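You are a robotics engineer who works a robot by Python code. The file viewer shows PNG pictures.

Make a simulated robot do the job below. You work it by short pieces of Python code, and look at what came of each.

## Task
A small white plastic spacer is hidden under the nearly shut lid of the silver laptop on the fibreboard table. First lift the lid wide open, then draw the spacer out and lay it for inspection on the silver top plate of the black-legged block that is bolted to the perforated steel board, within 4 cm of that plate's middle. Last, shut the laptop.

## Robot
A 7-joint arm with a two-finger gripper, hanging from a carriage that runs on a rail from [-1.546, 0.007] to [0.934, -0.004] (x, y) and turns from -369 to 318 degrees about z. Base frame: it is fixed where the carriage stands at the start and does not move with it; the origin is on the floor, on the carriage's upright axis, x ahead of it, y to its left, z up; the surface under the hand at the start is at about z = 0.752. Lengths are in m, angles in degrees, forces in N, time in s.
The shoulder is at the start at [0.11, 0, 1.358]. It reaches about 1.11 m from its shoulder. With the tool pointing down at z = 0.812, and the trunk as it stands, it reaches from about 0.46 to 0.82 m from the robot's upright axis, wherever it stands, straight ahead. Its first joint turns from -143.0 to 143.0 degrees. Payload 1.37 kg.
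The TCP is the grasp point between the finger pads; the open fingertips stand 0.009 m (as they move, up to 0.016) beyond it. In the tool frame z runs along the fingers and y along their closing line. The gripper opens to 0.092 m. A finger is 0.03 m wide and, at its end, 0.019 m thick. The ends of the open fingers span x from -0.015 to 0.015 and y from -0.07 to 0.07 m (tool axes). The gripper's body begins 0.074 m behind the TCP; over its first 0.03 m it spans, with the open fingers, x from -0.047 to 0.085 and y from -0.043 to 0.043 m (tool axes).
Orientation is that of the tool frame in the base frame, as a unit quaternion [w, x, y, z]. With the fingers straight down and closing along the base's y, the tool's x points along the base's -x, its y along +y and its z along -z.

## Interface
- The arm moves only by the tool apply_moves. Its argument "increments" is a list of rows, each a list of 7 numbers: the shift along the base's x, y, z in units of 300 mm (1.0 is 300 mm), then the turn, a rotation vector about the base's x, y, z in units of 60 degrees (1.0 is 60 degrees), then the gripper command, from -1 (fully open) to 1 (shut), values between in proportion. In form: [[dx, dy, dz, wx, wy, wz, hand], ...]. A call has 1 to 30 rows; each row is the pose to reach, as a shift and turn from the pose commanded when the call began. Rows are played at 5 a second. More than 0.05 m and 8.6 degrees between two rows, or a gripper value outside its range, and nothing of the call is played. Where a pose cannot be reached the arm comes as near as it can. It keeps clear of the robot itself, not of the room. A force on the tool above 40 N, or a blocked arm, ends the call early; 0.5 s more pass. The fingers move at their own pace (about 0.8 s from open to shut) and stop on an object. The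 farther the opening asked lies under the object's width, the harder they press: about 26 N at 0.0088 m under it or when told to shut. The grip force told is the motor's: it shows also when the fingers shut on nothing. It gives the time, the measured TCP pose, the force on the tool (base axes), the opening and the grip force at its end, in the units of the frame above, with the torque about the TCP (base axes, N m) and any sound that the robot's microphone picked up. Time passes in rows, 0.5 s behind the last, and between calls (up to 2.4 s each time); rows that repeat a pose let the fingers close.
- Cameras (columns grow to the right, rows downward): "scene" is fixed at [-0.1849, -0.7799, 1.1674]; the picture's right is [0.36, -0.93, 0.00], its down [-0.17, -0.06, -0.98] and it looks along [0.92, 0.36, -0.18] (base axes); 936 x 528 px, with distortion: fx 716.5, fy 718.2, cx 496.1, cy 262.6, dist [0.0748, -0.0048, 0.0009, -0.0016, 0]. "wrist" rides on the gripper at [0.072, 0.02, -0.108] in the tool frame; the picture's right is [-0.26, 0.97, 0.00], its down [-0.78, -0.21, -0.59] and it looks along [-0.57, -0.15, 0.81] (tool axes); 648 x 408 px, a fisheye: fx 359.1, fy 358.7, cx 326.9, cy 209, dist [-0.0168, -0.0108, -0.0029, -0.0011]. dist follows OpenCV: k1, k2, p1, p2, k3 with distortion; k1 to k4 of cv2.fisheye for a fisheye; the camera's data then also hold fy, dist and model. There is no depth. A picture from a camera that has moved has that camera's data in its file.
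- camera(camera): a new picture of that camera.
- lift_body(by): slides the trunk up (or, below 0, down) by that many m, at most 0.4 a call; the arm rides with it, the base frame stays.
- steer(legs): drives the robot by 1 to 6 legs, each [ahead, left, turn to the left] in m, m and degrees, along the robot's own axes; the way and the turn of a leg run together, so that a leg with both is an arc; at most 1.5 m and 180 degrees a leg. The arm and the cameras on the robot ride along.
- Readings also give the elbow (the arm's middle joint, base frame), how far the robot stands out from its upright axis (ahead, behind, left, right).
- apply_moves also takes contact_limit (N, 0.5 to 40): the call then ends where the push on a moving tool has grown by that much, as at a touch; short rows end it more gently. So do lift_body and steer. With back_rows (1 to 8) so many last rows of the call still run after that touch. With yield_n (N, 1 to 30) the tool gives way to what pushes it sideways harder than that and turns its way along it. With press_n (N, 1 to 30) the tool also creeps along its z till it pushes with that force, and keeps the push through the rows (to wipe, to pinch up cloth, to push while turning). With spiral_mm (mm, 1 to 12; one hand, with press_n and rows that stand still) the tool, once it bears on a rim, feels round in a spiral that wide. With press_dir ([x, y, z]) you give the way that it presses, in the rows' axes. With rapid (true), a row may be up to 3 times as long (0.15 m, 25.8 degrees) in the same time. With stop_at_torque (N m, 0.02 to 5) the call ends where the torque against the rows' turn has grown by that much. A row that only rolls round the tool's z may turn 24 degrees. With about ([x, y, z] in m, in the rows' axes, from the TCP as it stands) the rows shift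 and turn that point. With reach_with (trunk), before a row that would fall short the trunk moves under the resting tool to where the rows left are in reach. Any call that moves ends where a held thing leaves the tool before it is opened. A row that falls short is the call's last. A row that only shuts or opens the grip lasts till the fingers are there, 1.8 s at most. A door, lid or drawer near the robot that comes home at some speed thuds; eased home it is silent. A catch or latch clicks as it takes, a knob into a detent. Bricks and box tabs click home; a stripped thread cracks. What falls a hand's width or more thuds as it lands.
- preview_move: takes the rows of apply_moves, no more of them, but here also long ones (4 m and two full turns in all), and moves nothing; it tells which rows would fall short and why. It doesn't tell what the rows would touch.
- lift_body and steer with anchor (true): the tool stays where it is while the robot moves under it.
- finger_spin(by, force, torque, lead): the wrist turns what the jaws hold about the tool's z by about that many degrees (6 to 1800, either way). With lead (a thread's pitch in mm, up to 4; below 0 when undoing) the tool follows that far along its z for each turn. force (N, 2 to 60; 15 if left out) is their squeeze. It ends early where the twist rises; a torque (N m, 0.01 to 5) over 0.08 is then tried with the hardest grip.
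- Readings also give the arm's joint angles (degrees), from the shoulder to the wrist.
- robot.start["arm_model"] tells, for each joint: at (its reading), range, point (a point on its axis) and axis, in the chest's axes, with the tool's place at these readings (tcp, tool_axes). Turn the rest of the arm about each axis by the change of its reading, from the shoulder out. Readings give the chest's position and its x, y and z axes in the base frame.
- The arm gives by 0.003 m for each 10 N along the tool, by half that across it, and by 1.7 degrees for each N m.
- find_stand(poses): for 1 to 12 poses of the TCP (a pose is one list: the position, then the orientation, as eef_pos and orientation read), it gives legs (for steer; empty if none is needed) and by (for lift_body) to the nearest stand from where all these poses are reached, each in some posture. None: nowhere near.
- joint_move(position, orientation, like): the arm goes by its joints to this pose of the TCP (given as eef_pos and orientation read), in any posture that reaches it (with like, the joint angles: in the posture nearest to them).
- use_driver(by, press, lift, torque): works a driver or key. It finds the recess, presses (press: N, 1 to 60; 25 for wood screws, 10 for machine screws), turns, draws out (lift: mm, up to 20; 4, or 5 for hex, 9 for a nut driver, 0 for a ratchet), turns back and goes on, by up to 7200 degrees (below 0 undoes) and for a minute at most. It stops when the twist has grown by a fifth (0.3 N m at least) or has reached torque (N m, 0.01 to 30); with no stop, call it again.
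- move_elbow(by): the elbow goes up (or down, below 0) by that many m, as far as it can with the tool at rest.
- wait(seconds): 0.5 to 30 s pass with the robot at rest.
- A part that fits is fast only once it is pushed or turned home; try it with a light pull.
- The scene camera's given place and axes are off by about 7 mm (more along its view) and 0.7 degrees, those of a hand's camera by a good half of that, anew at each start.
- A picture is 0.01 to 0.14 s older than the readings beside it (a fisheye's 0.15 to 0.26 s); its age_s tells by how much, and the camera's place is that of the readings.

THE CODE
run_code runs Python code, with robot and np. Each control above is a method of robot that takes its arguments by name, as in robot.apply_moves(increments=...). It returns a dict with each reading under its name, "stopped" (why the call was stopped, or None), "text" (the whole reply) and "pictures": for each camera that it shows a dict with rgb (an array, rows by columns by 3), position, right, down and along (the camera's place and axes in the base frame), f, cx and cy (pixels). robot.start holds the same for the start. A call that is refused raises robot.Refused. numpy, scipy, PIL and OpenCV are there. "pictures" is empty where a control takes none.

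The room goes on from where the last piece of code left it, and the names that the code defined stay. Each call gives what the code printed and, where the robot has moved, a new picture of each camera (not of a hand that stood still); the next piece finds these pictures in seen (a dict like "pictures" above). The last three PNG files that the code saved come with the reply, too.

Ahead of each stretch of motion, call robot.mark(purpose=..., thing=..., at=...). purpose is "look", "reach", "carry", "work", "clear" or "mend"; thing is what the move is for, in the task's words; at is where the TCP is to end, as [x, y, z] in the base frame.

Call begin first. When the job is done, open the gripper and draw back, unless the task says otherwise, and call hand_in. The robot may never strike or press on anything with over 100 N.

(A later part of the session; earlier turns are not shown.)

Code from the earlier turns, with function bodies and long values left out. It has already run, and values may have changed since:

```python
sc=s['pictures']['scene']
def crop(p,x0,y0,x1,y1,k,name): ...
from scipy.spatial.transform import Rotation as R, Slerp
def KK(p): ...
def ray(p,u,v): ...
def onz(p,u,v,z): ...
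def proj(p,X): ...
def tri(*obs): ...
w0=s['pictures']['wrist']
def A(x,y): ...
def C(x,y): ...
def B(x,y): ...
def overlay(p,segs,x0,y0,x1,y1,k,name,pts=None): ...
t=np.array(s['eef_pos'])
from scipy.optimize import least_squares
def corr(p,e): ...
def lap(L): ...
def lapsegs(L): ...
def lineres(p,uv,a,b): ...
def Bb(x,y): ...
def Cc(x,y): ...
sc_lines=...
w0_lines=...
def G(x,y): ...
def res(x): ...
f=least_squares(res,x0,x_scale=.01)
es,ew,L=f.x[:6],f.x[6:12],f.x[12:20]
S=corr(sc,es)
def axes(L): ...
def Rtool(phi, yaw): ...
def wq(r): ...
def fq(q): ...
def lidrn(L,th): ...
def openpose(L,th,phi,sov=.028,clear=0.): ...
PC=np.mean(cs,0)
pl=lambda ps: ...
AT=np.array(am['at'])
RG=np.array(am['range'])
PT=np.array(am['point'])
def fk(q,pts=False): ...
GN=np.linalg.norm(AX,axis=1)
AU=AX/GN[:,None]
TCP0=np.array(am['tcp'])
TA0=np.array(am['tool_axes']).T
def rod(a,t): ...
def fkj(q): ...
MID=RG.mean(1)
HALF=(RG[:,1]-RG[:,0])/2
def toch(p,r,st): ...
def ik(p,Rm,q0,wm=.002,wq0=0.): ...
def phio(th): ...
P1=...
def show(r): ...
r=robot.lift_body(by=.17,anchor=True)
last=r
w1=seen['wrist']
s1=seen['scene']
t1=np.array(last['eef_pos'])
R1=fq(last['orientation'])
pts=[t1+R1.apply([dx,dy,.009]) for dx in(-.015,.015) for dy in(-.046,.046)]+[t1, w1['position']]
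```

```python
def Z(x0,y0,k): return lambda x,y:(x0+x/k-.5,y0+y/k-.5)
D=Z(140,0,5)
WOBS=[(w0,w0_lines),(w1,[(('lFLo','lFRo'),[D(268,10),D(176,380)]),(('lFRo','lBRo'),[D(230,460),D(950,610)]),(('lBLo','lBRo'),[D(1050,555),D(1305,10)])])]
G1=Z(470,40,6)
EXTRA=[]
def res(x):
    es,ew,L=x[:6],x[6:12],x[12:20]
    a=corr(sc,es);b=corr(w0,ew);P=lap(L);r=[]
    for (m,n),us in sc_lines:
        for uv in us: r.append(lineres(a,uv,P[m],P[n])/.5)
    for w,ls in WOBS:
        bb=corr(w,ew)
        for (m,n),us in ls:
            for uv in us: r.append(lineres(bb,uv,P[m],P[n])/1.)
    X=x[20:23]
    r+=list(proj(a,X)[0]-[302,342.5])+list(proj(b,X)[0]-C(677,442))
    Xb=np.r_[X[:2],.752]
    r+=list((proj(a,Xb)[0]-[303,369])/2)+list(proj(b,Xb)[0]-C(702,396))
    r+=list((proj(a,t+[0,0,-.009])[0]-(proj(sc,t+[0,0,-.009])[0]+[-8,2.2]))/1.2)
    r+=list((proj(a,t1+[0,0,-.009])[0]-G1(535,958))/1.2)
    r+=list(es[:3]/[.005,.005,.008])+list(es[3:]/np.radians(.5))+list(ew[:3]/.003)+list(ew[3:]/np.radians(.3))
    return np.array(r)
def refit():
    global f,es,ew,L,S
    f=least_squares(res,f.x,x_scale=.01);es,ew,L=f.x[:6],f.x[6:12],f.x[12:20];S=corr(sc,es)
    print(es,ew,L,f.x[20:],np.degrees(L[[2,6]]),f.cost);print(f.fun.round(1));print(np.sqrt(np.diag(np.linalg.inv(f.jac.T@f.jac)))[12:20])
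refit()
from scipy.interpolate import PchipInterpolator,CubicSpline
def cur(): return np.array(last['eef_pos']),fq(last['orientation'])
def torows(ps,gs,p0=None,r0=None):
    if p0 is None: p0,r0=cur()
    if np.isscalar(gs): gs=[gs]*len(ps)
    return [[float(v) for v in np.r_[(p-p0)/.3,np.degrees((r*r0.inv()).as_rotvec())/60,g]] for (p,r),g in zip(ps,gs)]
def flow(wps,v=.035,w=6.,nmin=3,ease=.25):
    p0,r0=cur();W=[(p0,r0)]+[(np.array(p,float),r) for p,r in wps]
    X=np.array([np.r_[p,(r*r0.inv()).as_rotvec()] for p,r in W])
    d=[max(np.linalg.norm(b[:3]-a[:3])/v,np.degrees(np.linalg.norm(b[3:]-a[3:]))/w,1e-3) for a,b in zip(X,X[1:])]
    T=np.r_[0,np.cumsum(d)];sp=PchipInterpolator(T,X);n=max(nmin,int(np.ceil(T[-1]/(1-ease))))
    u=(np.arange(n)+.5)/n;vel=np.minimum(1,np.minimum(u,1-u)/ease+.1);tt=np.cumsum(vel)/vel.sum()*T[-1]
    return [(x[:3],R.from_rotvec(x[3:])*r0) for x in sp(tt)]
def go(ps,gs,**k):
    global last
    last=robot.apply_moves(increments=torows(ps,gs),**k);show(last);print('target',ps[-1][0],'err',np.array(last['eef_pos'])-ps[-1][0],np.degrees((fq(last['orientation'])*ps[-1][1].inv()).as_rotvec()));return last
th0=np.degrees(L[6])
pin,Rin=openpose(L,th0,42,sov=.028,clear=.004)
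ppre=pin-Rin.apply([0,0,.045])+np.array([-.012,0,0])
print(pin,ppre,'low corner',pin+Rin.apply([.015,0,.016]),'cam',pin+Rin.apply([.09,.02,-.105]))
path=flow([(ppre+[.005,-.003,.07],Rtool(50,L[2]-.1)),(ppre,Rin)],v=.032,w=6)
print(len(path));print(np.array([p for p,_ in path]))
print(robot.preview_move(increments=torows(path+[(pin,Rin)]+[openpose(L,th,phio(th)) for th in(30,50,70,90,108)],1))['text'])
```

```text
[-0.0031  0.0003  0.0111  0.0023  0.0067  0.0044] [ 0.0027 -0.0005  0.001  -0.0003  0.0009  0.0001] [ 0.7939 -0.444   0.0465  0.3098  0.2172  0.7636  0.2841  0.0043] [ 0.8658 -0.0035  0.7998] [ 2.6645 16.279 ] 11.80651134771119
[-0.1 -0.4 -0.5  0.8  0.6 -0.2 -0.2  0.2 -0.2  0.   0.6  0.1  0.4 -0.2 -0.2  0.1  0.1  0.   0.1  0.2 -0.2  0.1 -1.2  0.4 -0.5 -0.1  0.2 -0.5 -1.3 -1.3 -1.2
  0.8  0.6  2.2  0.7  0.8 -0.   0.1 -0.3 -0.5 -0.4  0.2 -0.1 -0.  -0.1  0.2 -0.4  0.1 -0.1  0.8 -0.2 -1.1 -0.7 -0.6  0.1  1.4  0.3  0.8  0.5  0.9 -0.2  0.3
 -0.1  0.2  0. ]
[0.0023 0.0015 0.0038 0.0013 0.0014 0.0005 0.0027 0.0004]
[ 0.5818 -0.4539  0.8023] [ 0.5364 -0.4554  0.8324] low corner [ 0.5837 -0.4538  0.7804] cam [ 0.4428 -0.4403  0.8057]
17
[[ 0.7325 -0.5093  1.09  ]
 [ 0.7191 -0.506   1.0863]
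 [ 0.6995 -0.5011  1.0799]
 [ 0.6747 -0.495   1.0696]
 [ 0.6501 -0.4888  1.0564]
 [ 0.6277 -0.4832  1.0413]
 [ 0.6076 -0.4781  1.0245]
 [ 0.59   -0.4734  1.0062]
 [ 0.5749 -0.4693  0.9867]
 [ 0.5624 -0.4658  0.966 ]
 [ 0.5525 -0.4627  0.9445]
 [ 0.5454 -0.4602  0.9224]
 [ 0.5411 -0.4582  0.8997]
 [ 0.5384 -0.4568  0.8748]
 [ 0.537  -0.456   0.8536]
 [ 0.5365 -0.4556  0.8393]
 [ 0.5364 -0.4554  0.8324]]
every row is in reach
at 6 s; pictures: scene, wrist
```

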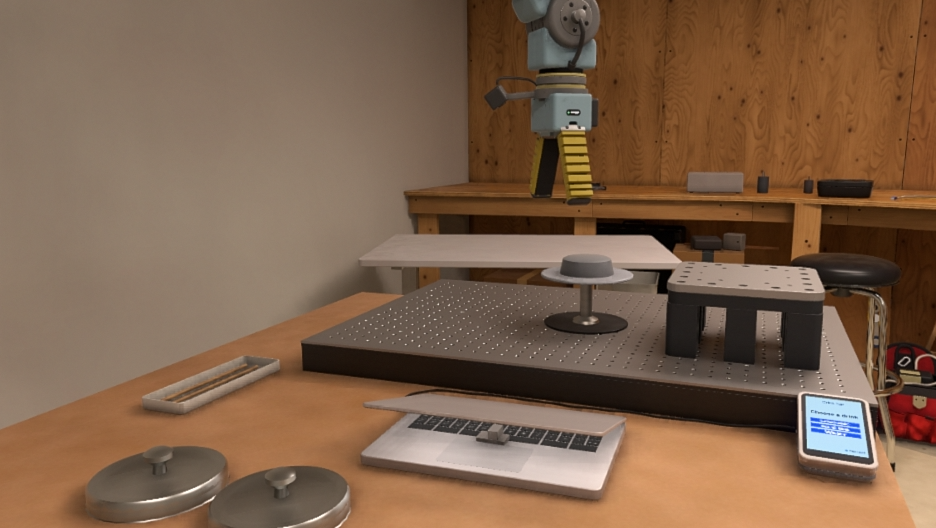

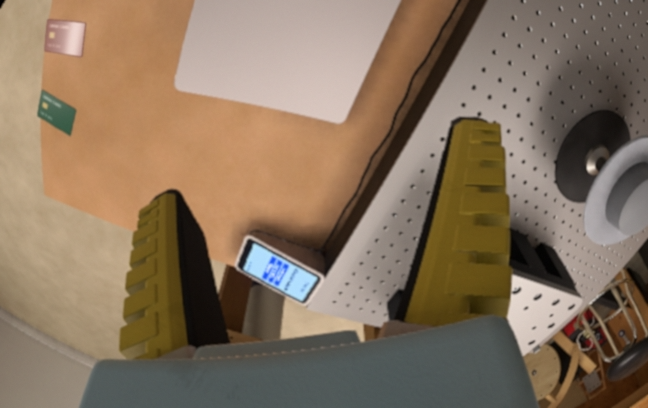

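```python
robot.mark(purpose='reach',thing='lid of the silver laptop',at=[float(v) for v in pin])
gs=list(np.clip(np.linspace(-.8,1.6,len(path)),-1,1))
go(path,gs)
```

```text
stopped None; time_s 7.6; eef_pos [0.6992, -0.5024, 1.0777]; orientation [0.046, 0.364, 0.93, -0.009]; wrist_force [-1.2, 0.9, 0.1]; ft_torque [0.02, 0.01, 0.02]; grip_width 0.0629; gripper_force 1.7; joint angles [-61.8, 37.5, 36.2, -5.0, -19.7, -24.4, -13.0]; robot x, y, heading [0.1286, -0.0013, -50.7]; chest position [0.126, -0.0001, 1.444]; 
  > out of reach, approached as far as the arm can: row 4 (row 4: joint 2, 3 at its end (1 is at the shoulder); short by 0.028 m and 6.0 degrees)
  > joints allow a turn about the tool's z of: [180.0, -160.0]
target [ 0.5364 -0.4554  0.8324] err [ 0.1628 -0.047   0.2453] [ 15.8718  40.8178 -42.8486]
at 8 s; pictures: scene, wrist
```

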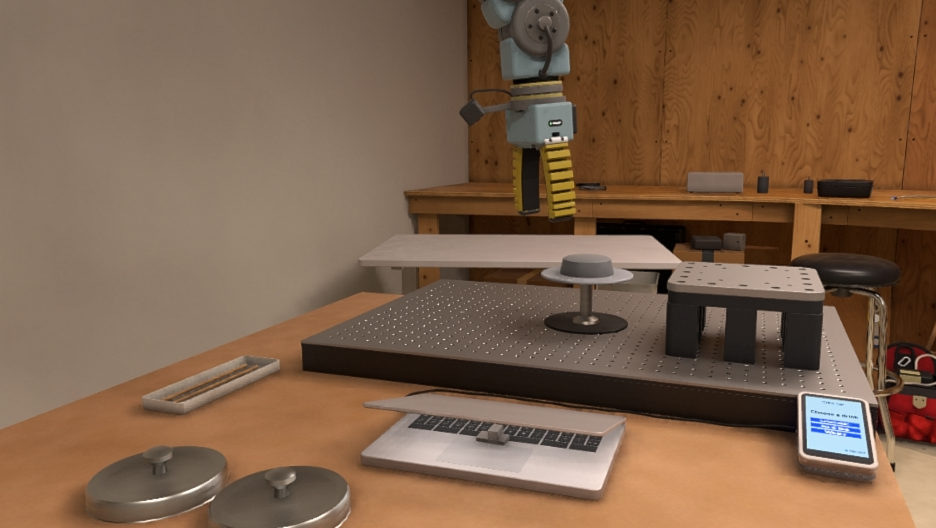

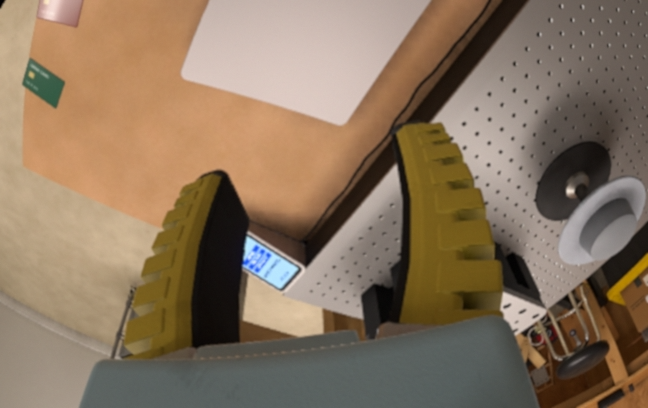

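```python
w2=seen['wrist']
def ikb(p,Rm,q0,br,wm=.002,wq0=.001):
    lo,hi=RG[:,0].copy(),RG[:,1].copy()
    if br=='up': hi[3]=6.5
    else: lo[3]=7.5
    q0=np.clip(np.array(q0,float),lo+.01,hi-.01);Wt=np.array([1,1,1,.3,.3,.3])
    def fn(q):
        pp,RR,J,_=fkj(q);return np.r_[Wt*np.r_[pp-p,R.from_matrix(RR@Rm.T).as_rotvec()],wm*((q-MID)/HALF)**3,wq0*np.radians(q-q0)*GN]
    def jc(q):
        pp,RR,J,_=fkj(q);return np.vstack([Wt[:,None]*J*GN*np.pi/180,np.diag(wm*3*((q-MID)/HALF)**2/HALF),np.diag(wq0*np.pi/180*GN)])
    f=least_squares(fn,q0,jc,bounds=(lo,hi),x_scale=1/GN*10,max_nfev=60)
    return f.x,np.linalg.norm(f.fun[:6])
def stand(): return (last['chest position'][0],last['robot x, y, heading'][2],last['chest position'][2]-1.2724)
def track(ps,st,q,br,verbose=True,**k):
    o=[]
    for p,r in ps:
        q,e=ikb(*toch(p,r,st),q,br,**k);m=np.abs((q-MID)/HALF).max();o.append('X%.2f'%e if e>.002 else '%.2f'%m)
        if verbose: print(p.round(3),q.round(),o[-1],'elbow z %.2f'%(fkj(q)[3][3][2]+1.2724+st[2]))
    return q,' '.join(o)
q=np.array(last['joint angles']);st=stand();print(st,fkj(q)[0],toch(*cur(),st)[0])
def phio(th): return 42+(th-16)/(108-16)*28
V=Rtool(90,L[2])
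P1=[(ppre+[0,0,.07],Rtool(50,L[2])),(ppre,Rin)]+[openpose(L,th,phio(th)) for th in(16,40,65,90,108)]+[(np.array([.75,-.45,.93]),Rtool(80,L[2])),(np.array([.668,-.45,.85]),V),(np.array([.668,-.45,.785]),V),(np.array([.668,-.45,.9]),V),(np.array([.668,-.45,1.02]),V),(np.array([.55,-.7,.99]),V)]
for br,q0 in(('up',[10,20,10,-8,40,-20,-120]),('down',[-5,5,15,17,70,-22,-67])):
    print(br);track(P1,st,q0,br)
P2=[(PC+[0,0,.1],V),(PC+[0,0,.02],V)]
P3=[(np.array([.90,-.44,1.0]),V),(np.array([.89,-.44,.95]),V),(np.array([.8,-.44,.96]),V),(np.array([.68,-.44,.93]),V),(np.array([.62,-.45,.85]),V),(np.array([.61,-.45,.785]),V)]
for br,q0 in(('up',[10,28,5,-3,0,-25,-60]),('down',[-5,15,15,17,30,-30,-50])):
    for x in(.75,.8,.85,.9): print(br,'plate',x,track(P2,(x,st[1],st[2]),q0,br,False))
    for x in(.2,.25,.3,.35): print(br,'close',x,track(P3,(x,st[1],st[2]),q0,br,False))
```

```text
(0.126, -50.7, 0.17159999999999997) [ 0.6966  0.1309 -0.343 ] [ 0.7511  0.126  -0.3663]
up
[ 0.536 -0.455  0.902] [  60.   20.  -27.  -10.   44.   -6. -108.] 0.75 elbow z 1.23
[ 0.536 -0.455  0.832] [  64.   14.  -22.   -5.   34.  -10. -114.] 0.66 elbow z 1.13
[ 0.584 -0.454  0.804] [  53.   13.  -19.   -2.   32.  -12. -108.] 0.63 elbow z 1.11
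[ 0.624 -0.452  0.884] [ 44.  20. -23.  -7.  37.  -7. -92.] 0.65 elbow z 1.22
[ 0.693 -0.449  0.94 ] [ 25.  26. -20.  -9.  35.  -8. -69.] 0.70 elbow z 1.31
[ 0.773 -0.445  0.961] [  6.  28. -15.  -6.  15. -13. -41.] 0.71 elbow z 1.34
[ 0.833 -0.442  0.953] [ -8.  26.  -8.  -1.   8. -20. -34.] 0.65 elbow z 1.30
[ 0.75 -0.45  0.93] [  1.  27. -13.  -3.   0. -20. -29.] 0.66 elbow z 1.31
[ 0.668 -0.45   0.85 ] [  2.  24. -13.  -3.  -9. -20. -27.] 0.57 elbow z 1.26
[ 0.668 -0.45   0.785] [ -6.  20.  -6.   1.  -7. -22. -33.] 0.55 elbow z 1.18
[ 0.668 -0.45   0.9  ] [  7.  26. -17.  -5.  -7. -20. -23.] 0.64 elbow z 1.30
[ 0.668 -0.45   1.02 ] [ 14.  32. -23.  -7.   5. -22. -24.] 0.84 elbow z 1.41
[ 0.55 -0.7   0.99] [ 11.  27.  -3.   2.  -1. -30. -59.] 0.77 elbow z 1.31
down
[ 0.536 -0.455  0.902] [ -7.   5.  24.  27.  73. -27. -29.] 0.69 elbow z 1.07
[ 0.536 -0.455  0.832] [ -2.   4.  17.  22.  73. -24. -56.] 0.60 elbow z 1.02
[ 0.584 -0.454  0.804] [ -7.   5.  14.  19.  68. -22. -61.] 0.57 elbow z 1.01
[ 0.624 -0.452  0.884] [-18.   6.  21.  24.  64. -26. -30.] 0.67 elbow z 1.06
[ 0.693 -0.449  0.94 ] [-27.  10.  24.  23.  61. -30. -19.] 0.78 elbow z 1.10
[ 0.773 -0.445  0.961] [-38.  14.  23.  19.  51. -33. -24.] 0.84 elbow z 1.14
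[ 0.833 -0.442  0.953] [-42.  19.  19.  12.  33. -31. -36.] 0.79 elbow z 1.19
[ 0.75 -0.45  0.93] [-50.  16.  27.  12.  41. -33. -36.] 0.85 elbow z 1.18
[ 0.668 -0.45   0.85 ] [-52.  13.  28.  10.  39. -31. -40.] 0.80 elbow z 1.15
[ 0.668 -0.45   0.785] [-40.  15.  18.   8.  24. -28. -43.] 0.71 elbow z 1.13
[ 0.668 -0.45   0.9  ] [-51.  12.  30.  14.  46. -35. -32.] 0.91 elbow z 1.16
[ 0.668 -0.45   1.02 ] [-55.  14.  36.  15.  53. -39. -32.] X0.02 elbow z 1.22
[ 0.55 -0.7   0.99] [-10.  24.  14.   8.   9. -34. -67.] 0.88 elbow z 1.26
up plate 0.75 (array([  8.657 ,  23.4976,   2.6539,   6.5   ,   1.7574, -31.6063, -66.8249]), '0.85 X0.02')
up plate 0.8 (array([ 12.3255,  23.3616,   2.6543,   6.4997,   1.8116, -32.0207, -70.488 ]), '0.74 0.82')
up plate 0.85 (array([ 15.7266,  25.9985,   2.9575,   0.6359,   1.2412, -26.8696, -75.0803]), '0.78 0.69')
up plate 0.9 (array([ 18.2832,  26.941 ,   4.0911,  -1.7046,   1.3486, -24.7023, -80.0962]), '0.80 0.67')
up close 0.2 (array([ 19.0631,  21.0453, -18.7581,  -6.8201, -23.6446, -14.4453, -20.3547]), '0.87 X0.01 0.70 0.72 0.71 0.62')
up close 0.25 (array([ 25.2346,  21.015 , -21.0533,  -9.2185, -30.7314, -12.1681, -14.2013]), '0.76 0.69 0.76 0.80 0.79 0.71')
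up close 0.3 (array([ 34.5333,  20.3104, -24.8558, -11.0696, -42.3561, -11.1259,  -4.7356]), '0.79 0.71 0.77 0.87 0.86 0.78')
up close 0.35 (array([ 48.0275,  18.819 , -29.4857, -12.1085, -54.3194, -11.8865,   1.3244]), '0.82 0.73 0.80 0.94 0.90 0.82')
down plate 0.75 (array([  8.6671,  23.0145,   2.6621,   7.5007,   1.896 , -32.4606, -66.7042]), '0.91 X0.02')
down plate 0.8 (array([ 12.0564,  22.8746,   2.8761,   7.5003,   2.1132, -32.8754, -70.459 ]), '0.91 0.84')
down plate 0.85 (array([ -0.939 ,  22.0134,  15.6672,   7.5   ,  12.3417, -33.0035, -79.5537]), '0.91 0.85')
down plate 0.9 (array([ -3.3102,  21.2839,  20.4728,   7.5   ,  17.0089, -33.0817, -85.1542]), '0.92 0.85')
down close 0.2 (array([-38.0699,   5.7723,  25.3504,  18.3011,  48.0083, -32.1122, -28.2974]), '0.89 X0.01 0.87 0.99 0.91 0.82')
down close 0.25 (array([-33.0961,   3.881 ,  26.0971,  20.6491,  51.2311, -32.3533, -26.1576]), '0.90 0.86 1.00 1.00 0.91 0.83')
down close 0.3 (array([-27.5488,   2.3629,  26.6491,  22.5076,  53.2963, -32.3717, -25.7924]), '1.00 0.89 1.00 1.00 0.91 0.83')
down close 0.35 (array([-21.4361,   1.1384,  27.0454,  23.9769,  54.5178, -32.2907, -27.1132]), 'X0.01 1.00 1.00 1.00 0.91 0.83')
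at 8 s; pictures: none, as the robot has not moved
```

```python
dl=.0682
SUB=[(0,PT[0])]
def chain(i,n,dirout):
    # dirout: link direction behind the last sub-joint
    ps=[PT[i]];d=dirout
    for k in range(n-1):
        d=rod(AU[i],-np.radians(AT[i]))@d;ps.append(ps[-1]-dl*d)
    return [(i,p) for p in ps[::-1]]
d2=rod(AU[1],3*np.radians(AT[1]))@np.array([0,0,-1.]);d3=rod(AU[2],2*np.radians(AT[2]))@d2;d4=rod(AU[3],4*np.radians(AT[3]))@d3;d6=rod(AU[5],3*np.radians(AT[5]))@d4
print(d2,d3,d4,d6)
SUB+=chain(1,3,d2)+chain(2,2,d3)+chain(3,4,d4)+[(4,PT[4])]+chain(5,3,d6)+[(6,PT[6])]
def fkj(q):
    M=np.eye(3);tt=np.zeros(3);ps=[];ax=[];Ms=[rod(AU[i],np.radians(q[i]-AT[i])) for i in range(7)]
    for i,P_ in SUB:
        ps.append(M@P_+tt);ax.append(M@AU[i]);tt=tt+M@(P_-Ms[i]@P_);M=M@Ms[i]
    p=M@TCP0+tt;ps=np.array(ps);ax=np.array(ax);Js=np.vstack([np.cross(ax,p-ps).T,ax.T]);J=np.zeros((6,7))
    for k,(i,_) in enumerate(SUB): J[:,i]+=Js[:,k]/GN[i]
    return p,M@TA0,J,ps
print(fkj(q)[0],toch(*cur(),st)[0])
def track(ps,st,q,verbose=True,**k):
    o=[]
    for p,r in ps:
        q,e=ik(*toch(p,r,st),q,**k);m=np.abs((q-MID)/HALF).max();o.append('X%.2f'%e if e>.002 else '%.2f'%m)
        if verbose: print(p.round(3),q.round(),o[-1],'low z %.2f'%(fkj(q)[3][:11,2].min()+1.2724+st[2]))
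    return q.round(),' '.join(o)
for q0 in([60,20,-20,-8,40,-10,-110],[-5,5,15,17,70,-22,-67],q):
    print(q0);track(P1,st,q0,wq0=.0005)
for x in(.75,.8,.85,.9): print('plate',x,track(P2,(x,st[1],st[2]),[10,28,5,-3,0,-25,-60],False))
for x in(.2,.25,.3,.35): print('close',x,track(P3,(x,st[1],st[2]),[10,28,5,-3,0,-25,-60],False))
```

```text
[0.703  0.6117 0.3628] [0.9564 0.0359 0.29  ] [0.9387 0.0219 0.3441] [-0.     -0.0001 -1.    ]
[ 0.7507  0.1255 -0.3649] [ 0.7511  0.126  -0.3663]
[60, 20, -20, -8, 40, -10, -110]
[ 0.536 -0.455  0.902] [  63.   32.  -36.  -17.   97.  -13. -134.] X0.06 low z 1.20
[ 0.536 -0.455  0.832] [  74.   26.  -36.  -17.  105.  -11. -159.] X0.01 low z 1.13
[ 0.584 -0.454  0.804] [  85.   19.  -36.  -13.   52.   -6. -122.] 1.00 low z 1.09
[ 0.624 -0.452  0.884] [  51.   32.  -36.  -17.  112.  -10. -138.] X0.03 low z 1.20
[ 0.693 -0.449  0.94 ] [  36.   37.  -36.  -17.  100.  -10. -106.] X0.02 low z 1.28
[ 0.773 -0.445  0.961] [ 37.  33. -36.  -9.  26. -12. -37.] 0.99 low z 1.29
[ 0.833 -0.442  0.953] [ 19.  26. -24.  -1.  -1. -20. -27.] 0.66 low z 1.25
[ 0.75 -0.45  0.93] [ 31.  26. -30.  -3.  -5. -22. -24.] 0.83 low z 1.26
[ 0.668 -0.45   0.85 ] [ 30.  26. -28.  -6. -10. -20. -22.] 0.78 low z 1.21
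[ 0.668 -0.45   0.785] [ 21.  22. -21.  -4. -17. -20. -27.] 0.57 low z 1.15
[ 0.668 -0.45   0.9  ] [ 34.  30. -33.  -7.  -1. -20. -22.] 0.90 low z 1.26
[ 0.668 -0.45   1.02 ] [ 35.  37. -36.  -8.  22. -23. -27.] X0.01 low z 1.37
[ 0.55 -0.7   0.99] [ 22.  29.  -9.  -1.  -1. -28. -58.] 0.73 low z 1.31
[-5, 5, 15, 17, 70, -22, -67]
[ 0.536 -0.455  0.902] [  3.   2.  21.  27.  72. -26. -42.] 0.68 low z 1.06
[ 0.536 -0.455  0.832] [  2.   2.  17.  22.  75. -23. -62.] 0.58 low z 1.01
[ 0.584 -0.454  0.804] [ -5.   3.  14.  20.  71. -21. -65.] 0.54 low z 1.00
[ 0.624 -0.452  0.884] [-11.   4.  19.  23.  64. -25. -41.] 0.63 low z 1.05
[ 0.693 -0.449  0.94 ] [-21.   8.  21.  22.  58. -28. -29.] 0.73 low z 1.10
[ 0.773 -0.445  0.961] [-34.  13.  20.  17.  46. -30. -31.] 0.78 low z 1.14
[ 0.833 -0.442  0.953] [-41.  19.  17.   9.  30. -28. -39.] 0.72 low z 1.20
[ 0.75 -0.45  0.93] [-45.  16.  22.  12.  35. -32. -37.] 0.82 low z 1.18
[ 0.668 -0.45   0.85 ] [-45.  13.  23.  12.  34. -32. -37.] 0.83 low z 1.13
[ 0.668 -0.45   0.785] [-45.  16.  20.   6.  26. -27. -44.] 0.68 low z 1.11
[ 0.668 -0.45   0.9  ] [-45.  13.  25.  14.  38. -35. -34.] 0.90 low z 1.15
[ 0.668 -0.45   1.02 ] [-56.  15.  36.  14.  50. -39. -34.] 1.00 low z 1.21
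[ 0.55 -0.7   0.99] [ -4.  27.   9.   2.   3. -30. -67.] 0.76 low z 1.30
[-61.8  37.5  36.2  -5.  -19.7 -24.4 -13. ]
[ 0.536 -0.455  0.902] [ -25.   32.   36.  -17.   43.  -17. -138.] X0.07 low z 1.21
[ 0.536 -0.455  0.832] [ -31.   27.   36.  -17.   72.  -20. -157.] X0.02 low z 1.14
[ 0.584 -0.454  0.804] [ -42.   25.   36.  -16.   85.  -20. -155.] 1.00 low z 1.13
[ 0.624 -0.452  0.884] [ -36.   32.   36.  -17.   56.  -14. -139.] X0.03 low z 1.21
[ 0.693 -0.449  0.94 ] [ -42.   37.   36.  -17.   26.  -10. -106.] X0.02 low z 1.28
[ 0.773 -0.445  0.961] [-61.  34.  36. -10.  18. -15. -77.] 1.00 low z 1.29
[ 0.833 -0.442  0.953] [-54.  26.  25.  -1.  26. -22. -55.] 0.68 low z 1.26
[ 0.75 -0.45  0.93] [-61.  27.  30.  -3.  17. -22. -58.] 0.84 low z 1.26
[ 0.668 -0.45   0.85 ] [-56.  26.  28.  -6.  10. -20. -58.] 0.78 low z 1.21
[ 0.668 -0.45   0.785] [-47.  23.  21.  -4.  17. -20. -54.] 0.57 low z 1.15
[ 0.668 -0.45   0.9  ] [-60.  30.  32.  -7.   1. -20. -58.] 0.90 low z 1.26
[ 0.668 -0.45   1.02 ] [-62.  37.  36.  -8. -22. -23. -53.] X0.01 low z 1.37
[ 0.55 -0.7   0.99] [ -4.  29.   9.  -1.   1. -28. -67.] 0.73 low z 1.31
plate 0.75 (array([ 14.,  27.,   0.,   1.,   0., -27., -67.]), 'X0.00 X0.02')
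plate 0.8 (array([ 18.,  27.,   0.,   1.,   0., -27., -71.]), '0.76 X0.00')
plate 0.85 (array([  1.,  27.,  14.,  -0.,   4., -27., -82.]), '0.76 0.69')
plate 0.9 (array([ -3.,  27.,  19.,  -0.,   6., -27., -89.]), '0.76 0.69')
close 0.2 (array([-50.,  29.,  33., -14.,   7., -11., -75.]), 'X0.00 X0.01 0.83 X0.02 X0.00 0.91')
close 0.25 (array([ 46.,  31., -36., -17.,   6.,  -8., -33.]), '0.74 0.69 1.00 X0.04 X0.03 1.00')
close 0.3 (array([ 52.,  30., -36., -17.,   3.,  -8., -37.]), '0.91 0.87 X0.02 X0.06 X0.05 X0.02')
close 0.35 (array([ 59.,  30., -36., -17.,   0.,  -8., -41.]), 'X0.01 1.00 X0.05 X0.08 X0.06 X0.03')
at 8 s; pictures: none, as the robot has not moved
```

```python
def frch(p,Rm,st):
    Rc=R.from_euler('z',st[1],degrees=True);return Rc.apply(p)+np.array([st[0],-.001,1.2724+st[2]]),Rc*R.from_matrix(Rm)
for tgt in[(ppre,Rin),(ppre+[-.01,0,.04],Rtool(44,L[2]))]:
  for q0 in([2,2,17,22,75,-23,-62],[-30,5,28,17,80,-26,-70]):
    qt,e=ik(*toch(*tgt,st),q0,wm=.0005,wq0=.002);print('target',tgt[0],qt.round(),e)
    for u in np.linspace(0,1,11):
        p,r=frch(*fkj(q+(qt-q)*u)[:2],st);print('  ',p.round(3),r.apply([0,0,1]).round(2),'tip',(p+r.apply([-.015,0,.016])).round(3))
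```

```text
target [ 0.5364 -0.4554  0.8324] [  2.   2.  17.  22.  75. -23. -62.] 1.076400749941021e-06
   [ 0.699 -0.502  1.079] [ 0.08 -0.05 -1.  ] tip [ 0.711 -0.513  1.065]
   [ 0.673 -0.593  1.086] [ 0.11 -0.19 -0.98] tip [ 0.686 -0.606  1.073]
   [ 0.65  -0.665  1.09 ] [ 0.14 -0.31 -0.94] tip [ 0.663 -0.679  1.079]
   [ 0.632 -0.715  1.084] [ 0.17 -0.41 -0.9 ] tip [ 0.646 -0.73   1.076]
   [ 0.618 -0.744  1.064] [ 0.22 -0.46 -0.86] tip [ 0.633 -0.758  1.057]
   [ 0.606 -0.75   1.028] [ 0.28 -0.46 -0.84] tip [ 0.623 -0.762  1.021]
   [ 0.594 -0.732  0.979] [ 0.35 -0.42 -0.84] tip [ 0.613 -0.742  0.972]
   [ 0.579 -0.69   0.924] [ 0.44 -0.33 -0.84] tip [ 0.599 -0.697  0.918]
   [ 0.563 -0.626  0.875] [ 0.53 -0.22 -0.82] tip [ 0.584 -0.629  0.87 ]
   [ 0.548 -0.545  0.841] [ 0.63 -0.09 -0.77] tip [ 0.57  -0.546  0.838]
   [ 0.536 -0.455  0.832] [ 0.74  0.03 -0.67] tip [ 0.558 -0.454  0.833]
target [ 0.5364 -0.4554  0.8324] [-11.   0.  25.  21.  90. -19. -62.] 1.8846636188548452e-05
   [ 0.699 -0.502  1.079] [ 0.08 -0.05 -1.  ] tip [ 0.711 -0.513  1.065]
   [ 0.677 -0.586  1.078] [ 0.13 -0.18 -0.97] tip [ 0.689 -0.599  1.066]
   [ 0.656 -0.656  1.08 ] [ 0.18 -0.31 -0.94] tip [ 0.669 -0.671  1.07 ]
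   [ 0.639 -0.708  1.078] [ 0.22 -0.41 -0.88] tip [ 0.653 -0.723  1.071]
   [ 0.627 -0.739  1.067] [ 0.28 -0.48 -0.83] tip [ 0.643 -0.753  1.061]
   [ 0.619 -0.748  1.042] [ 0.35 -0.5  -0.8 ] tip [ 0.636 -0.76   1.037]
   [ 0.61  -0.733  1.003] [ 0.42 -0.46 -0.78] tip [ 0.629 -0.743  0.998]
   [ 0.599 -0.694  0.953] [ 0.51 -0.38 -0.77] tip [ 0.619 -0.701  0.949]
   [ 0.582 -0.633  0.901] [ 0.59 -0.26 -0.77] tip [ 0.603 -0.637  0.898]
   [ 0.56  -0.551  0.858] [ 0.67 -0.12 -0.74] tip [ 0.582 -0.552  0.856]
   [ 0.536 -0.455  0.832] [ 0.74  0.03 -0.67] tip [ 0.558 -0.454  0.833]
target [ 0.5264 -0.4554  0.8724] [  4.   1.  19.  25.  76. -24. -54.] 9.24933981666356e-06
   [ 0.699 -0.502  1.079] [ 0.08 -0.05 -1.  ] tip [ 0.711 -0.513  1.065]
   [ 0.667 -0.6    1.09 ] [ 0.11 -0.2  -0.97] tip [ 0.679 -0.614  1.078]
   [ 0.637 -0.678  1.101] [ 0.14 -0.33 -0.93] tip [ 0.65  -0.693  1.091]
   [ 0.614 -0.733  1.105] [ 0.17 -0.44 -0.88] tip [ 0.627 -0.748  1.097]
   [ 0.597 -0.764  1.094] [ 0.21 -0.5  -0.84] tip [ 0.611 -0.779  1.088]
   [ 0.584 -0.771  1.066] [ 0.27 -0.51 -0.81] tip [ 0.6   -0.785  1.061]
   [ 0.573 -0.754  1.023] [ 0.34 -0.48 -0.81] tip [ 0.591 -0.765  1.017]
   [ 0.561 -0.71   0.97 ] [ 0.43 -0.39 -0.81] tip [ 0.581 -0.719  0.965]
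   [ 0.548 -0.643  0.92 ] [ 0.52 -0.27 -0.81] tip [ 0.569 -0.648  0.916]
   [ 0.536 -0.555  0.884] [ 0.62 -0.12 -0.78] tip [ 0.558 -0.557  0.881]
   [ 0.526 -0.455  0.872] [ 0.72  0.03 -0.69] tip [ 0.548 -0.454  0.872]
target [ 0.5264 -0.4554  0.8724] [ -7.   0.  28.  23.  91. -20. -53.] 2.678271901671493e-05
   [ 0.699 -0.502  1.079] [ 0.08 -0.05 -1.  ] tip [ 0.711 -0.513  1.065]
   [ 0.668 -0.596  1.083] [ 0.13 -0.19 -0.97] tip [ 0.68  -0.609  1.07 ]
   [ 0.638 -0.674  1.092] [ 0.17 -0.33 -0.93] tip [ 0.65  -0.689  1.083]
   [ 0.613 -0.731  1.101] [ 0.21 -0.45 -0.87] tip [ 0.626 -0.748  1.095]
   [ 0.596 -0.766  1.102] [ 0.26 -0.53 -0.8 ] tip [ 0.61  -0.782  1.097]
   [ 0.586 -0.777  1.087] [ 0.33 -0.56 -0.76] tip [ 0.602 -0.791  1.083]
   [ 0.579 -0.762  1.054] [ 0.41 -0.54 -0.74] tip [ 0.598 -0.774  1.051]
   [ 0.572 -0.722  1.006] [ 0.49 -0.46 -0.74] tip [ 0.592 -0.731  1.003]
   [ 0.561 -0.655  0.952] [ 0.57 -0.33 -0.75] tip [ 0.582 -0.66   0.949]
   [ 0.545 -0.564  0.903] [ 0.65 -0.16 -0.74] tip [ 0.567 -0.566  0.901]
   [ 0.526 -0.455  0.872] [ 0.72  0.03 -0.69] tip [ 0.548 -0.454  0.872]
at 8 s; pictures: none, as the robot has not moved
```

```python
def selfmotion(p,r,st,q,js):
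    pc,Rm=toch(p,r,st);q=np.array(q,float)
    for j2 in js:
        def fn(x):
            pp,RR,_,_=fkj(np.r_[x[0],j2,x[1:]]);return np.r_[pp-pc,.3*R.from_matrix(RR@Rm.T).as_rotvec()]
        g=least_squares(fn,np.r_[q[0],q[2:]]);q=np.r_[g.x[0],j2,g.x[1:]]
        print('   ',q.round(),'%.4f'%np.linalg.norm(g.fun),'elbow z %.3f'%(fkj(q)[3][9,2]+1.2724+st[2]))
print(last['elbow'])
selfmotion(*cur(),st,q,[37,33,29,25,21,17,13])
for p,r in[(np.array([.68,-.5,.98]),Rtool(80,-.6)),(np.array([.66,-.49,.92]),Rtool(75,-.5))]:
    print(p);selfmotion(p,r,st,q,[33,29,25,21,17,13,9])
for name,wps in[('direct',[(ppre+[.005,-.003,.07],Rtool(50,L[2]-.1)),(ppre,Rin)]),('low',[(np.array([.66,-.49,.94]),Rtool(78,-.5)),(ppre+[.015,-.003,.05],Rtool(50,L[2]-.1)),(ppre,Rin)])]:
    path=flow(wps,v=.03,w=6)
    print(name,len(path),robot.preview_move(increments=torows(path,1))['text'])
```

```text
[0.5581, -0.3159, 1.4163]
    [-62.  37.  36.  -5. -18. -25. -13.] 0.0000 elbow z 1.414
    [-66.  33.  37.  -1.  -6. -28. -16.] 0.0000 elbow z 1.383
    [-66.  29.  37.   2.   5. -31. -15.] 0.0000 elbow z 1.354
    [-65.  25.  37.   6.  17. -34. -11.] 0.0000 elbow z 1.324
    [-57.  21.  34.  10.  30. -37.  -3.] 0.0000 elbow z 1.293
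    [-43.  17.  30.  17.  43. -40.  11.] 0.0175 elbow z 1.255
    [-65.  13.  44.  12.  61. -36.   9.] 0.0436 elbow z 1.274
[ 0.68 -0.5   0.98]
    [-67.  33.  40.  -6.  -5. -20. -28.] 0.0000 elbow z 1.344
    [-71.  29.  40.  -3.   8. -23. -29.] 0.0000 elbow z 1.317
    [-73.  25.  41.  -1.  19. -25. -27.] 0.0000 elbow z 1.292
    [-74.  21.  41.   2.  31. -28. -23.] 0.0000 elbow z 1.269
    [-73.  17.  41.   4.  42. -30. -16.] 0.0000 elbow z 1.248
    [-55.  13.  36.  13.  51. -33.  -1.] 0.0010 elbow z 1.213
    [-72.   9.  44.   9.  66. -30.  -2.] 0.0196 elbow z 1.227
[ 0.66 -0.49  0.92]
    [-66.  33.  42. -10.   1. -14. -42.] 0.0000 elbow z 1.316
    [-73.  29.  43.  -7.  15. -17. -43.] 0.0000 elbow z 1.293
    [-78.  25.  44.  -5.  27. -19. -42.] 0.0000 elbow z 1.271
    [-82.  21.  44.  -4.  37. -22. -39.] 0.0000 elbow z 1.251
    [-85.  17.  45.  -2.  48. -23. -35.] 0.0000 elbow z 1.233
    [-88.  13.  45.  -1.  59. -24. -30.] 0.0000 elbow z 1.219
    [-89.   9.  45.  -0.  69. -25. -24.] 0.0000 elbow z 1.208
direct 15 would fall short: row 1, 2, 3, 4, 5, 6, 7, 8, 9, 10, 11, 12, 13, 14, 15 (row 1: joint 2, 3 at its end (1 is at the shoulder); short by 0.006 m and 1.0 degrees; another posture of the arm reaches the last pose; with reach_with the robot looks for a place from which the rows are in reach)
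low 18 would fall short: row 7, 8, 9, 10, 11, 12, 13, 14, 15, 16, 17, 18 (row 7: joint 2, 3 at its end (1 is at the shoulder); short by 0.019 m and 3.0 degrees; another posture of the arm reaches the last pose; with reach_with the robot looks for a place from which the rows are in reach)
at 8 s; pictures: scene, wrist
```

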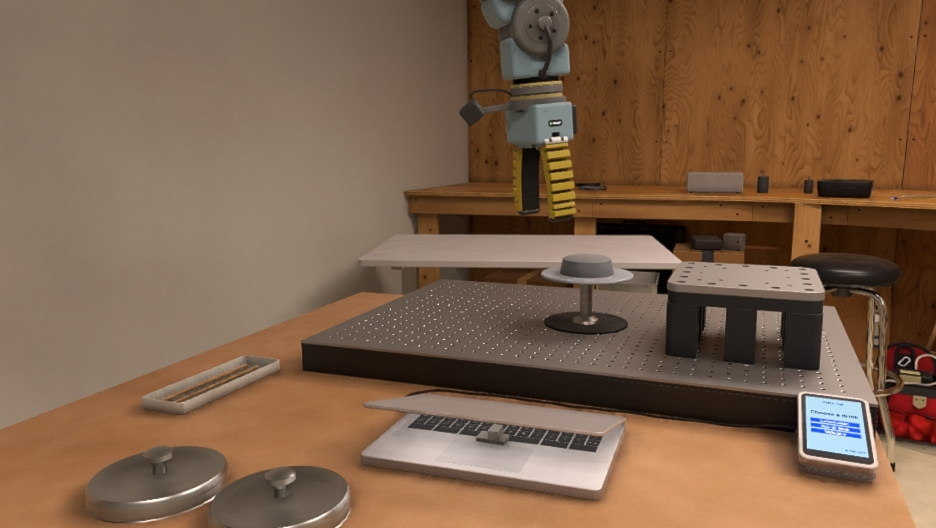

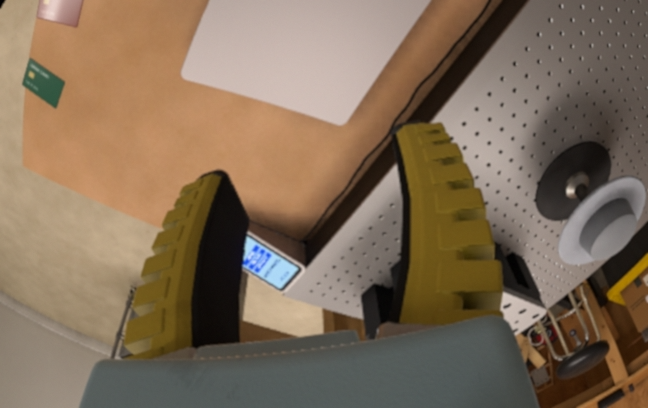

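```python
from scipy.optimize import minimize
q=np.array(last['joint angles'])
def jpath(qt,n=11): return [frch(*fkj(q+(qt-q)*u)[:2],st) for u in np.linspace(0,1,n)]
def cost(qt):
    ps=jpath(qt,7)+[(ppre+[0,0,.02],Rin)]
    l=sum(np.linalg.norm(b[0]-a[0]) for a,b in zip(ps,ps[1:]));w=sum((b[1]*a[1].inv()).magnitude() for a,b in zip(ps,ps[1:]))
    return l+.1*w
for j4min in(14,18,21):
    g=minimize(cost,[-35,6,30,21,60,-26,-25],bounds=[(-130,130),(-20,33),(-32,32),(j4min,33),(-150,150),(-34,34),(-160,160)],method='L-BFGS-B')
    ps=jpath(g.x);print(j4min,g.x.round(),g.fun,'direct',np.linalg.norm(cur()[0]-ppre)+.1*(cur()[1]*Rin.inv()).magnitude())
    for p,r in ps[::2]: print('   ',p.round(3),r.apply([0,0,1]).round(2),r.apply([0,1,0]).round(2))
    globals()['qt%d'%j4min]=g.x
```

```text
14 [-63.   8.  32.  14.  32. -34.   9.] 0.5641230369722097 direct 0.4050398850740376
    [ 0.699 -0.502  1.079] [ 0.08 -0.05 -1.  ] [0.68 0.73 0.02]
    [ 0.667 -0.549  1.056] [-0.   -0.16 -0.99] [ 0.76  0.64 -0.11]
    [ 0.654 -0.573  1.037] [-0.06 -0.26 -0.96] [ 0.78  0.59 -0.21]
    [ 0.651 -0.569  1.004] [-0.1  -0.34 -0.94] [ 0.73  0.61 -0.3 ]
    [ 0.639 -0.535  0.947] [-0.15 -0.36 -0.92] [ 0.62  0.69 -0.37]
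    [ 0.595 -0.477  0.869] [-0.24 -0.34 -0.91] [ 0.46  0.78 -0.42]
18 [-79.  -1.  32.  18.  15. -34.  49.] 0.6280405121443113 direct 0.4050398850740376
    [ 0.699 -0.502  1.079] [ 0.08 -0.05 -1.  ] [0.68 0.73 0.02]
    [ 0.655 -0.554  1.05 ] [-0.1  -0.26 -0.96] [ 0.8   0.55 -0.23]
    [ 0.645 -0.575  1.036] [-0.21 -0.47 -0.86] [ 0.81  0.41 -0.42]
    [ 0.65  -0.56   1.004] [-0.23 -0.64 -0.73] [ 0.76  0.35 -0.54]
    [ 0.635 -0.516  0.938] [-0.2  -0.75 -0.63] [ 0.68  0.36 -0.64]
    [ 0.562 -0.467  0.85 ] [-0.17 -0.81 -0.56] [ 0.53  0.4  -0.74]
21 [-77.  -5.  32.  21.  10. -34.  61.] 0.6826495642481655 direct 0.4050398850740376
    [ 0.699 -0.502  1.079] [ 0.08 -0.05 -1.  ] [0.68 0.73 0.02]
    [ 0.645 -0.571  1.058] [-0.12 -0.31 -0.94] [ 0.82  0.5  -0.27]
    [ 0.636 -0.599  1.056] [-0.23 -0.56 -0.8 ] [ 0.83  0.32 -0.46]
    [ 0.649 -0.578  1.027] [-0.21 -0.75 -0.63] [ 0.79  0.24 -0.56]
    [ 0.635 -0.522  0.951] [-0.12 -0.85 -0.51] [ 0.72  0.28 -0.63]
    [ 0.547 -0.461  0.849] [-0.04 -0.88 -0.48] [ 0.59  0.36 -0.72]
at 8 s; pictures: none, as the robot has not moved
```

```python
for wr in(.25,.4):
  def cost(qt):
    ps=jpath(qt,7)+[(ppre+[0,0,.02],Rin)]
    l=sum(np.linalg.norm(b[0]-a[0]) for a,b in zip(ps,ps[1:]));w=sum((b[1]*a[1].inv()).magnitude() for a,b in zip(ps,ps[1:]))
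    return l+wr*w+5*max(0,.92-ps[-2][0][2])**2*20
  for j4min in(14,17):
    g=minimize(cost,[-35,6,30,21,60,-26,-25],bounds=[(-130,130),(-20,33),(-33,33),(j4min,33),(-150,150),(-34,34),(-160,160)],method='L-BFGS-B')
    ps=jpath(g.x);print(wr,j4min,g.x.round(),g.fun,'direct',np.linalg.norm(cur()[0]-ppre)+wr*(cur()[1]*Rin.inv()).magnitude())
    for p,r in ps[::2]: print('   ',p.round(3),r.apply([0,0,1]).round(2),r.apply([0,1,0]).round(2))
    globals()['qt%d_%d'%(j4min,wr*100)]=g.x
```

```text
0.25 14 [-47.  12.  32.  14.  51. -34. -16.] 0.8211982816245149 direct 0.5654442766714898
    [ 0.699 -0.502  1.079] [ 0.08 -0.05 -1.  ] [0.68 0.73 0.02]
    [ 0.672 -0.563  1.071] [ 0.09 -0.12 -0.99] [ 0.75  0.66 -0.02]
    [ 0.662 -0.6    1.063] [ 0.11 -0.19 -0.98] [ 0.75  0.66 -0.04]
    [ 0.664 -0.604  1.042] [ 0.13 -0.21 -0.97] [ 0.68  0.73 -0.06]
    [ 0.662 -0.571  0.998] [ 0.13 -0.16 -0.98] [ 0.53  0.84 -0.06]
    [ 0.638 -0.499  0.93 ] [ 0.08 -0.03 -1.  ] [ 0.33  0.95 -0.  ]
0.25 17 [-33.  12.  26.  17.  49. -34. -17.] 0.9016108691245581 direct 0.5654442766714898
    [ 0.699 -0.502  1.079] [ 0.08 -0.05 -1.  ] [0.68 0.73 0.02]
    [ 0.671 -0.588  1.087] [ 0.1  -0.17 -0.98] [ 0.76  0.65 -0.04]
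    [ 0.661 -0.636  1.087] [ 0.13 -0.26 -0.96] [ 0.75  0.66 -0.08]
    [ 0.664 -0.64   1.059] [ 0.16 -0.27 -0.95] [ 0.66  0.74 -0.1 ]
    [ 0.661 -0.597  0.999] [ 0.18 -0.19 -0.97] [ 0.5   0.86 -0.07]
    [ 0.633 -0.506  0.92 ] [ 0.16 -0.01 -0.99] [0.29 0.96 0.04]
0.4 14 [-35.  15.  28.  14.  50. -34. -27.] 1.0483988221594776 direct 0.725848668268942
    [ 0.699 -0.502  1.079] [ 0.08 -0.05 -1.  ] [0.68 0.73 0.02]
    [ 0.677 -0.574  1.086] [ 0.12 -0.13 -0.99] [ 0.73  0.68 -0.  ]
    [ 0.671 -0.618  1.087] [ 0.17 -0.19 -0.97] [ 0.72  0.7  -0.01]
    [ 0.675 -0.629  1.072] [ 0.22 -0.19 -0.96] [ 0.63  0.78 -0.01]
    [ 0.677 -0.602  1.033] [ 0.25 -0.12 -0.96] [0.47 0.88 0.01]
    [ 0.664 -0.537  0.975] [ 0.25  0.03 -0.97] [0.25 0.97 0.09]
0.4 17 [-11.  15.  16.  17.  50. -34. -36.] 1.1261828442787363 direct 0.725848668268942
    [ 0.699 -0.502  1.079] [ 0.08 -0.05 -1.  ] [0.68 0.73 0.02]
    [ 0.677 -0.608  1.107] [ 0.13 -0.18 -0.98] [ 0.72  0.69 -0.03]
    [ 0.67  -0.667  1.114] [ 0.2  -0.25 -0.95] [ 0.68  0.74 -0.05]
    [ 0.671 -0.68   1.088] [ 0.28 -0.23 -0.93] [ 0.55  0.83 -0.04]
    [ 0.668 -0.645  1.037] [ 0.37 -0.11 -0.92] [0.35 0.94 0.03]
    [ 0.653 -0.567  0.986] [ 0.45  0.09 -0.89] [0.1  0.98 0.15]
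at 8 s; pictures: none, as the robot has not moved
```

```python
pm,Rm_=np.array([.625,-.49,.95]),Rtool(72,-.2)
qt,e=ik(*toch(pm,Rm_,st),[-42,9,33,15,62,-32,-22],wm=.0003,wq0=.002)
print(qt.round(),e)
ps=jpath(qt)
for p,r in ps: print('   ',p.round(3),r.apply([0,0,1]).round(2))
if e<.001 and min(p[2] for p,_ in ps)>.93 and min(p[1] for p,_ in ps)>-.66:
    robot.mark(purpose='reach',thing='lid of the silver laptop',at=[float(v) for v in pin])
    last=robot.joint_move(position=[float(v) for v in pm],orientation=wq(Rm_),like=[float(v) for v in qt]);show(last)
    path=flow([(ppre+[.008,-.003,.04],Rtool(48,L[2]-.03)),(ppre,Rin)],v=.03,w=6)
    print(len(path),robot.preview_move(increments=torows(path,1))['text'])
```

```text
[-37.   7.  36.  20.  72. -30. -14.] 1.9823227704612185e-05
    [ 0.699 -0.502  1.079] [ 0.08 -0.05 -1.  ]
    [ 0.676 -0.56   1.079] [ 0.11 -0.12 -0.99]
    [ 0.657 -0.61   1.085] [ 0.14 -0.21 -0.97]
    [ 0.644 -0.65   1.095] [ 0.18 -0.29 -0.94]
    [ 0.638 -0.677  1.105] [ 0.21 -0.36 -0.91]
    [ 0.639 -0.689  1.109] [ 0.25 -0.4  -0.88]
    [ 0.645 -0.684  1.103] [ 0.3  -0.41 -0.86]
    [ 0.652 -0.661  1.083] [ 0.33 -0.38 -0.86]
    [ 0.655 -0.621  1.049] [ 0.35 -0.32 -0.88]
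    [ 0.648 -0.564  1.003] [ 0.34 -0.21 -0.92]
    [ 0.625 -0.49   0.95 ] [ 0.3  -0.06 -0.95]
at 8 s; pictures: none, as the robot has not moved
```

```python
def flow(wps,v=.035,w=6.,nmin=3,ease=.25,start=None):
    p0,r0=start or cur();W=[(p0,r0)]+[(np.array(p,float),r) for p,r in wps]
    X=np.array([np.r_[p,(r*r0.inv()).as_rotvec()] for p,r in W])
    d=[max(np.linalg.norm(b[:3]-a[:3])/v,np.degrees(np.linalg.norm(b[3:]-a[3:]))/w,1e-3) for a,b in zip(X,X[1:])]
    T=np.r_[0,np.cumsum(d)];sp=PchipInterpolator(T,X);n=max(nmin,int(np.ceil(T[-1]/(1-ease))))
    u=(np.arange(n)+.5)/n;vel=np.minimum(1,np.minimum(u,1-u)/ease+.1);tt=np.cumsum(vel)/vel.sum()*T[-1]
    return [(x[:3],R.from_rotvec(x[3:])*r0) for x in sp(tt)]
for qt in(qt14_25,qt17_25):
    pa=jpath(qt)[-1]
    path=flow([(ppre+[.008,-.003,.04],Rtool(48,L[2]-.03)),(ppre,Rin)],v=.03,w=6,start=pa)
    print(qt.round());track(path+[openpose(L,th,phio(th)) for th in range(16,110,13)],st,qt,wm=.0001,wq0=.002)
```

```text
[-47.  12.  32.  14.  51. -34. -16.]
[ 0.633 -0.497  0.93 ] [-46.  11.  33.  15.  55. -34. -15.] 0.91 low z 1.17
[ 0.623 -0.492  0.929] [-43.   9.  34.  17.  62. -33. -14.] 0.94 low z 1.16
[ 0.609 -0.486  0.927] [-37.   7.  35.  19.  69. -31. -13.] 0.97 low z 1.16
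[ 0.595 -0.48   0.922] [-31.   5.  35.  21.  74. -29. -14.] 0.97 low z 1.15
[ 0.583 -0.475  0.916] [-26.   4.  35.  23.  77. -27. -17.] 0.97 low z 1.14
[ 0.572 -0.47   0.908] [-22.   3.  34.  23.  79. -25. -21.] 0.94 low z 1.13
[ 0.562 -0.466  0.898] [-18.   2.  33.  24.  81. -23. -27.] 0.91 low z 1.12
[ 0.553 -0.462  0.888] [-15.   1.  31.  24.  83. -22. -34.] 0.87 low z 1.10
[ 0.546 -0.459  0.875] [-12.   1.  29.  23.  85. -21. -42.] 0.81 low z 1.08
[ 0.54  -0.457  0.858] [-11.   0.  27.  22.  87. -20. -51.] 0.75 low z 1.06
[ 0.538 -0.456  0.84 ] [-10.   0.  25.  21.  88. -19. -58.] 0.69 low z 1.04
[ 0.536 -0.455  0.832] [-10.   0.  24.  21.  89. -19. -62.] 0.67 low z 1.03
[ 0.584 -0.454  0.804] [-16.   2.  21.  18.  84. -18. -64.] 0.58 low z 1.01
[ 0.602 -0.453  0.85 ] [-19.   2.  25.  21.  81. -20. -49.] 0.69 low z 1.05
[ 0.629 -0.452  0.89 ] [-23.   3.  28.  22.  78. -22. -38.] 0.77 low z 1.09
[ 0.664 -0.45   0.923] [-28.   5.  29.  21.  75. -24. -31.] 0.81 low z 1.11
[ 0.702 -0.448  0.945] [-34.   8.  29.  20.  71. -26. -28.] 0.82 low z 1.13
[ 0.744 -0.446  0.957] [-40.  11.  28.  17.  63. -28. -29.] 0.78 low z 1.15
[ 0.787 -0.444  0.961] [-44.  14.  25.  14.  49. -29. -34.] 0.75 low z 1.16
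[ 0.83  -0.442  0.954] [-42.  19.  18.  10.  32. -28. -39.] 0.73 low z 1.20
[-33.  12.  26.  17.  49. -34. -17.]
[ 0.628 -0.503  0.92 ] [-32.  11.  27.  18.  52. -34. -17.] 0.86 low z 1.14
[ 0.617 -0.497  0.919] [-29.   9.  27.  20.  57. -33. -16.] 0.84 low z 1.13
[ 0.601 -0.488  0.916] [-23.   7.  27.  22.  62. -31. -17.] 0.80 low z 1.12
[ 0.587 -0.48   0.911] [-18.   6.  27.  24.  65. -29. -19.] 0.76 low z 1.11
[ 0.575 -0.473  0.905] [-14.   4.  27.  25.  68. -28. -23.] 0.74 low z 1.10
[ 0.564 -0.468  0.897] [-10.   3.  26.  25.  70. -26. -29.] 0.72 low z 1.09
[ 0.554 -0.463  0.887] [ -7.   2.  25.  25.  72. -24. -35.] 0.69 low z 1.07
[ 0.547 -0.459  0.876] [ -5.   2.  23.  25.  74. -23. -42.] 0.65 low z 1.06
[ 0.541 -0.457  0.859] [ -3.   1.  22.  24.  77. -22. -51.] 0.60 low z 1.04
[ 0.538 -0.456  0.841] [ -2.   1.  20.  22.  78. -22. -58.] 0.56 low z 1.03
[ 0.536 -0.455  0.832] [ -2.   1.  19.  22.  79. -22. -62.] 0.55 low z 1.02
[ 0.584 -0.454  0.804] [ -8.   3.  16.  19.  74. -20. -64.] 0.52 low z 1.01
[ 0.602 -0.453  0.85 ] [-11.   3.  19.  22.  71. -22. -50.] 0.56 low z 1.04
[ 0.629 -0.452  0.89 ] [-15.   4.  22.  23.  68. -24. -39.] 0.61 low z 1.07
[ 0.664 -0.45   0.923] [-20.   6.  23.  23.  65. -26. -31.] 0.67 low z 1.09
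[ 0.702 -0.448  0.945] [-26.   8.  23.  22.  61. -28. -28.] 0.72 low z 1.11
[ 0.744 -0.446  0.957] [-32.  11.  22.  19.  54. -30. -29.] 0.76 low z 1.13
[ 0.787 -0.444  0.961] [-37.  14.  20.  16.  44. -30. -32.] 0.77 low z 1.15
[ 0.83  -0.442  0.954] [-37.  19.  15.  11.  29. -29. -37.] 0.74 low z 1.19
at 8 s; pictures: none, as the robot has not moved
```

```python
qt=qt17_25;pm,Rm_=jpath(qt)[-1]
robot.mark(purpose='reach',thing='lid of the silver laptop',at=[float(v) for v in pin])
last=robot.joint_move(position=[float(v) for v in pm],orientation=wq(Rm_),like=[float(v) for v in qt]);show(last)
w3=robot.camera(camera='wrist')['pictures']['wrist']
path=flow([(ppre+[.008,-.003,.04],Rtool(48,L[2]-.03)),(ppre,Rin)],v=.03,w=6)
gs=list(np.clip(np.linspace(-.1,1.8,len(path)),-1,1))
pv=robot.preview_move(increments=torows(path,gs))['text'];print(pv)
if pv.startswith('every row') and last['joint angles'][3]>12 and last['stopped'] is None:
    go(path,gs)
```

```text
Traceback (most recent call last):
  File "code23", line 4, in <module>
    last=robot.joint_move(position=[float(v) for v in pm],orientation=wq(Rm_),like=[float(v) for v in qt]);show(last)
Refused: it found no way there; nothing moved
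at 8 s; pictures: scene, wrist
```

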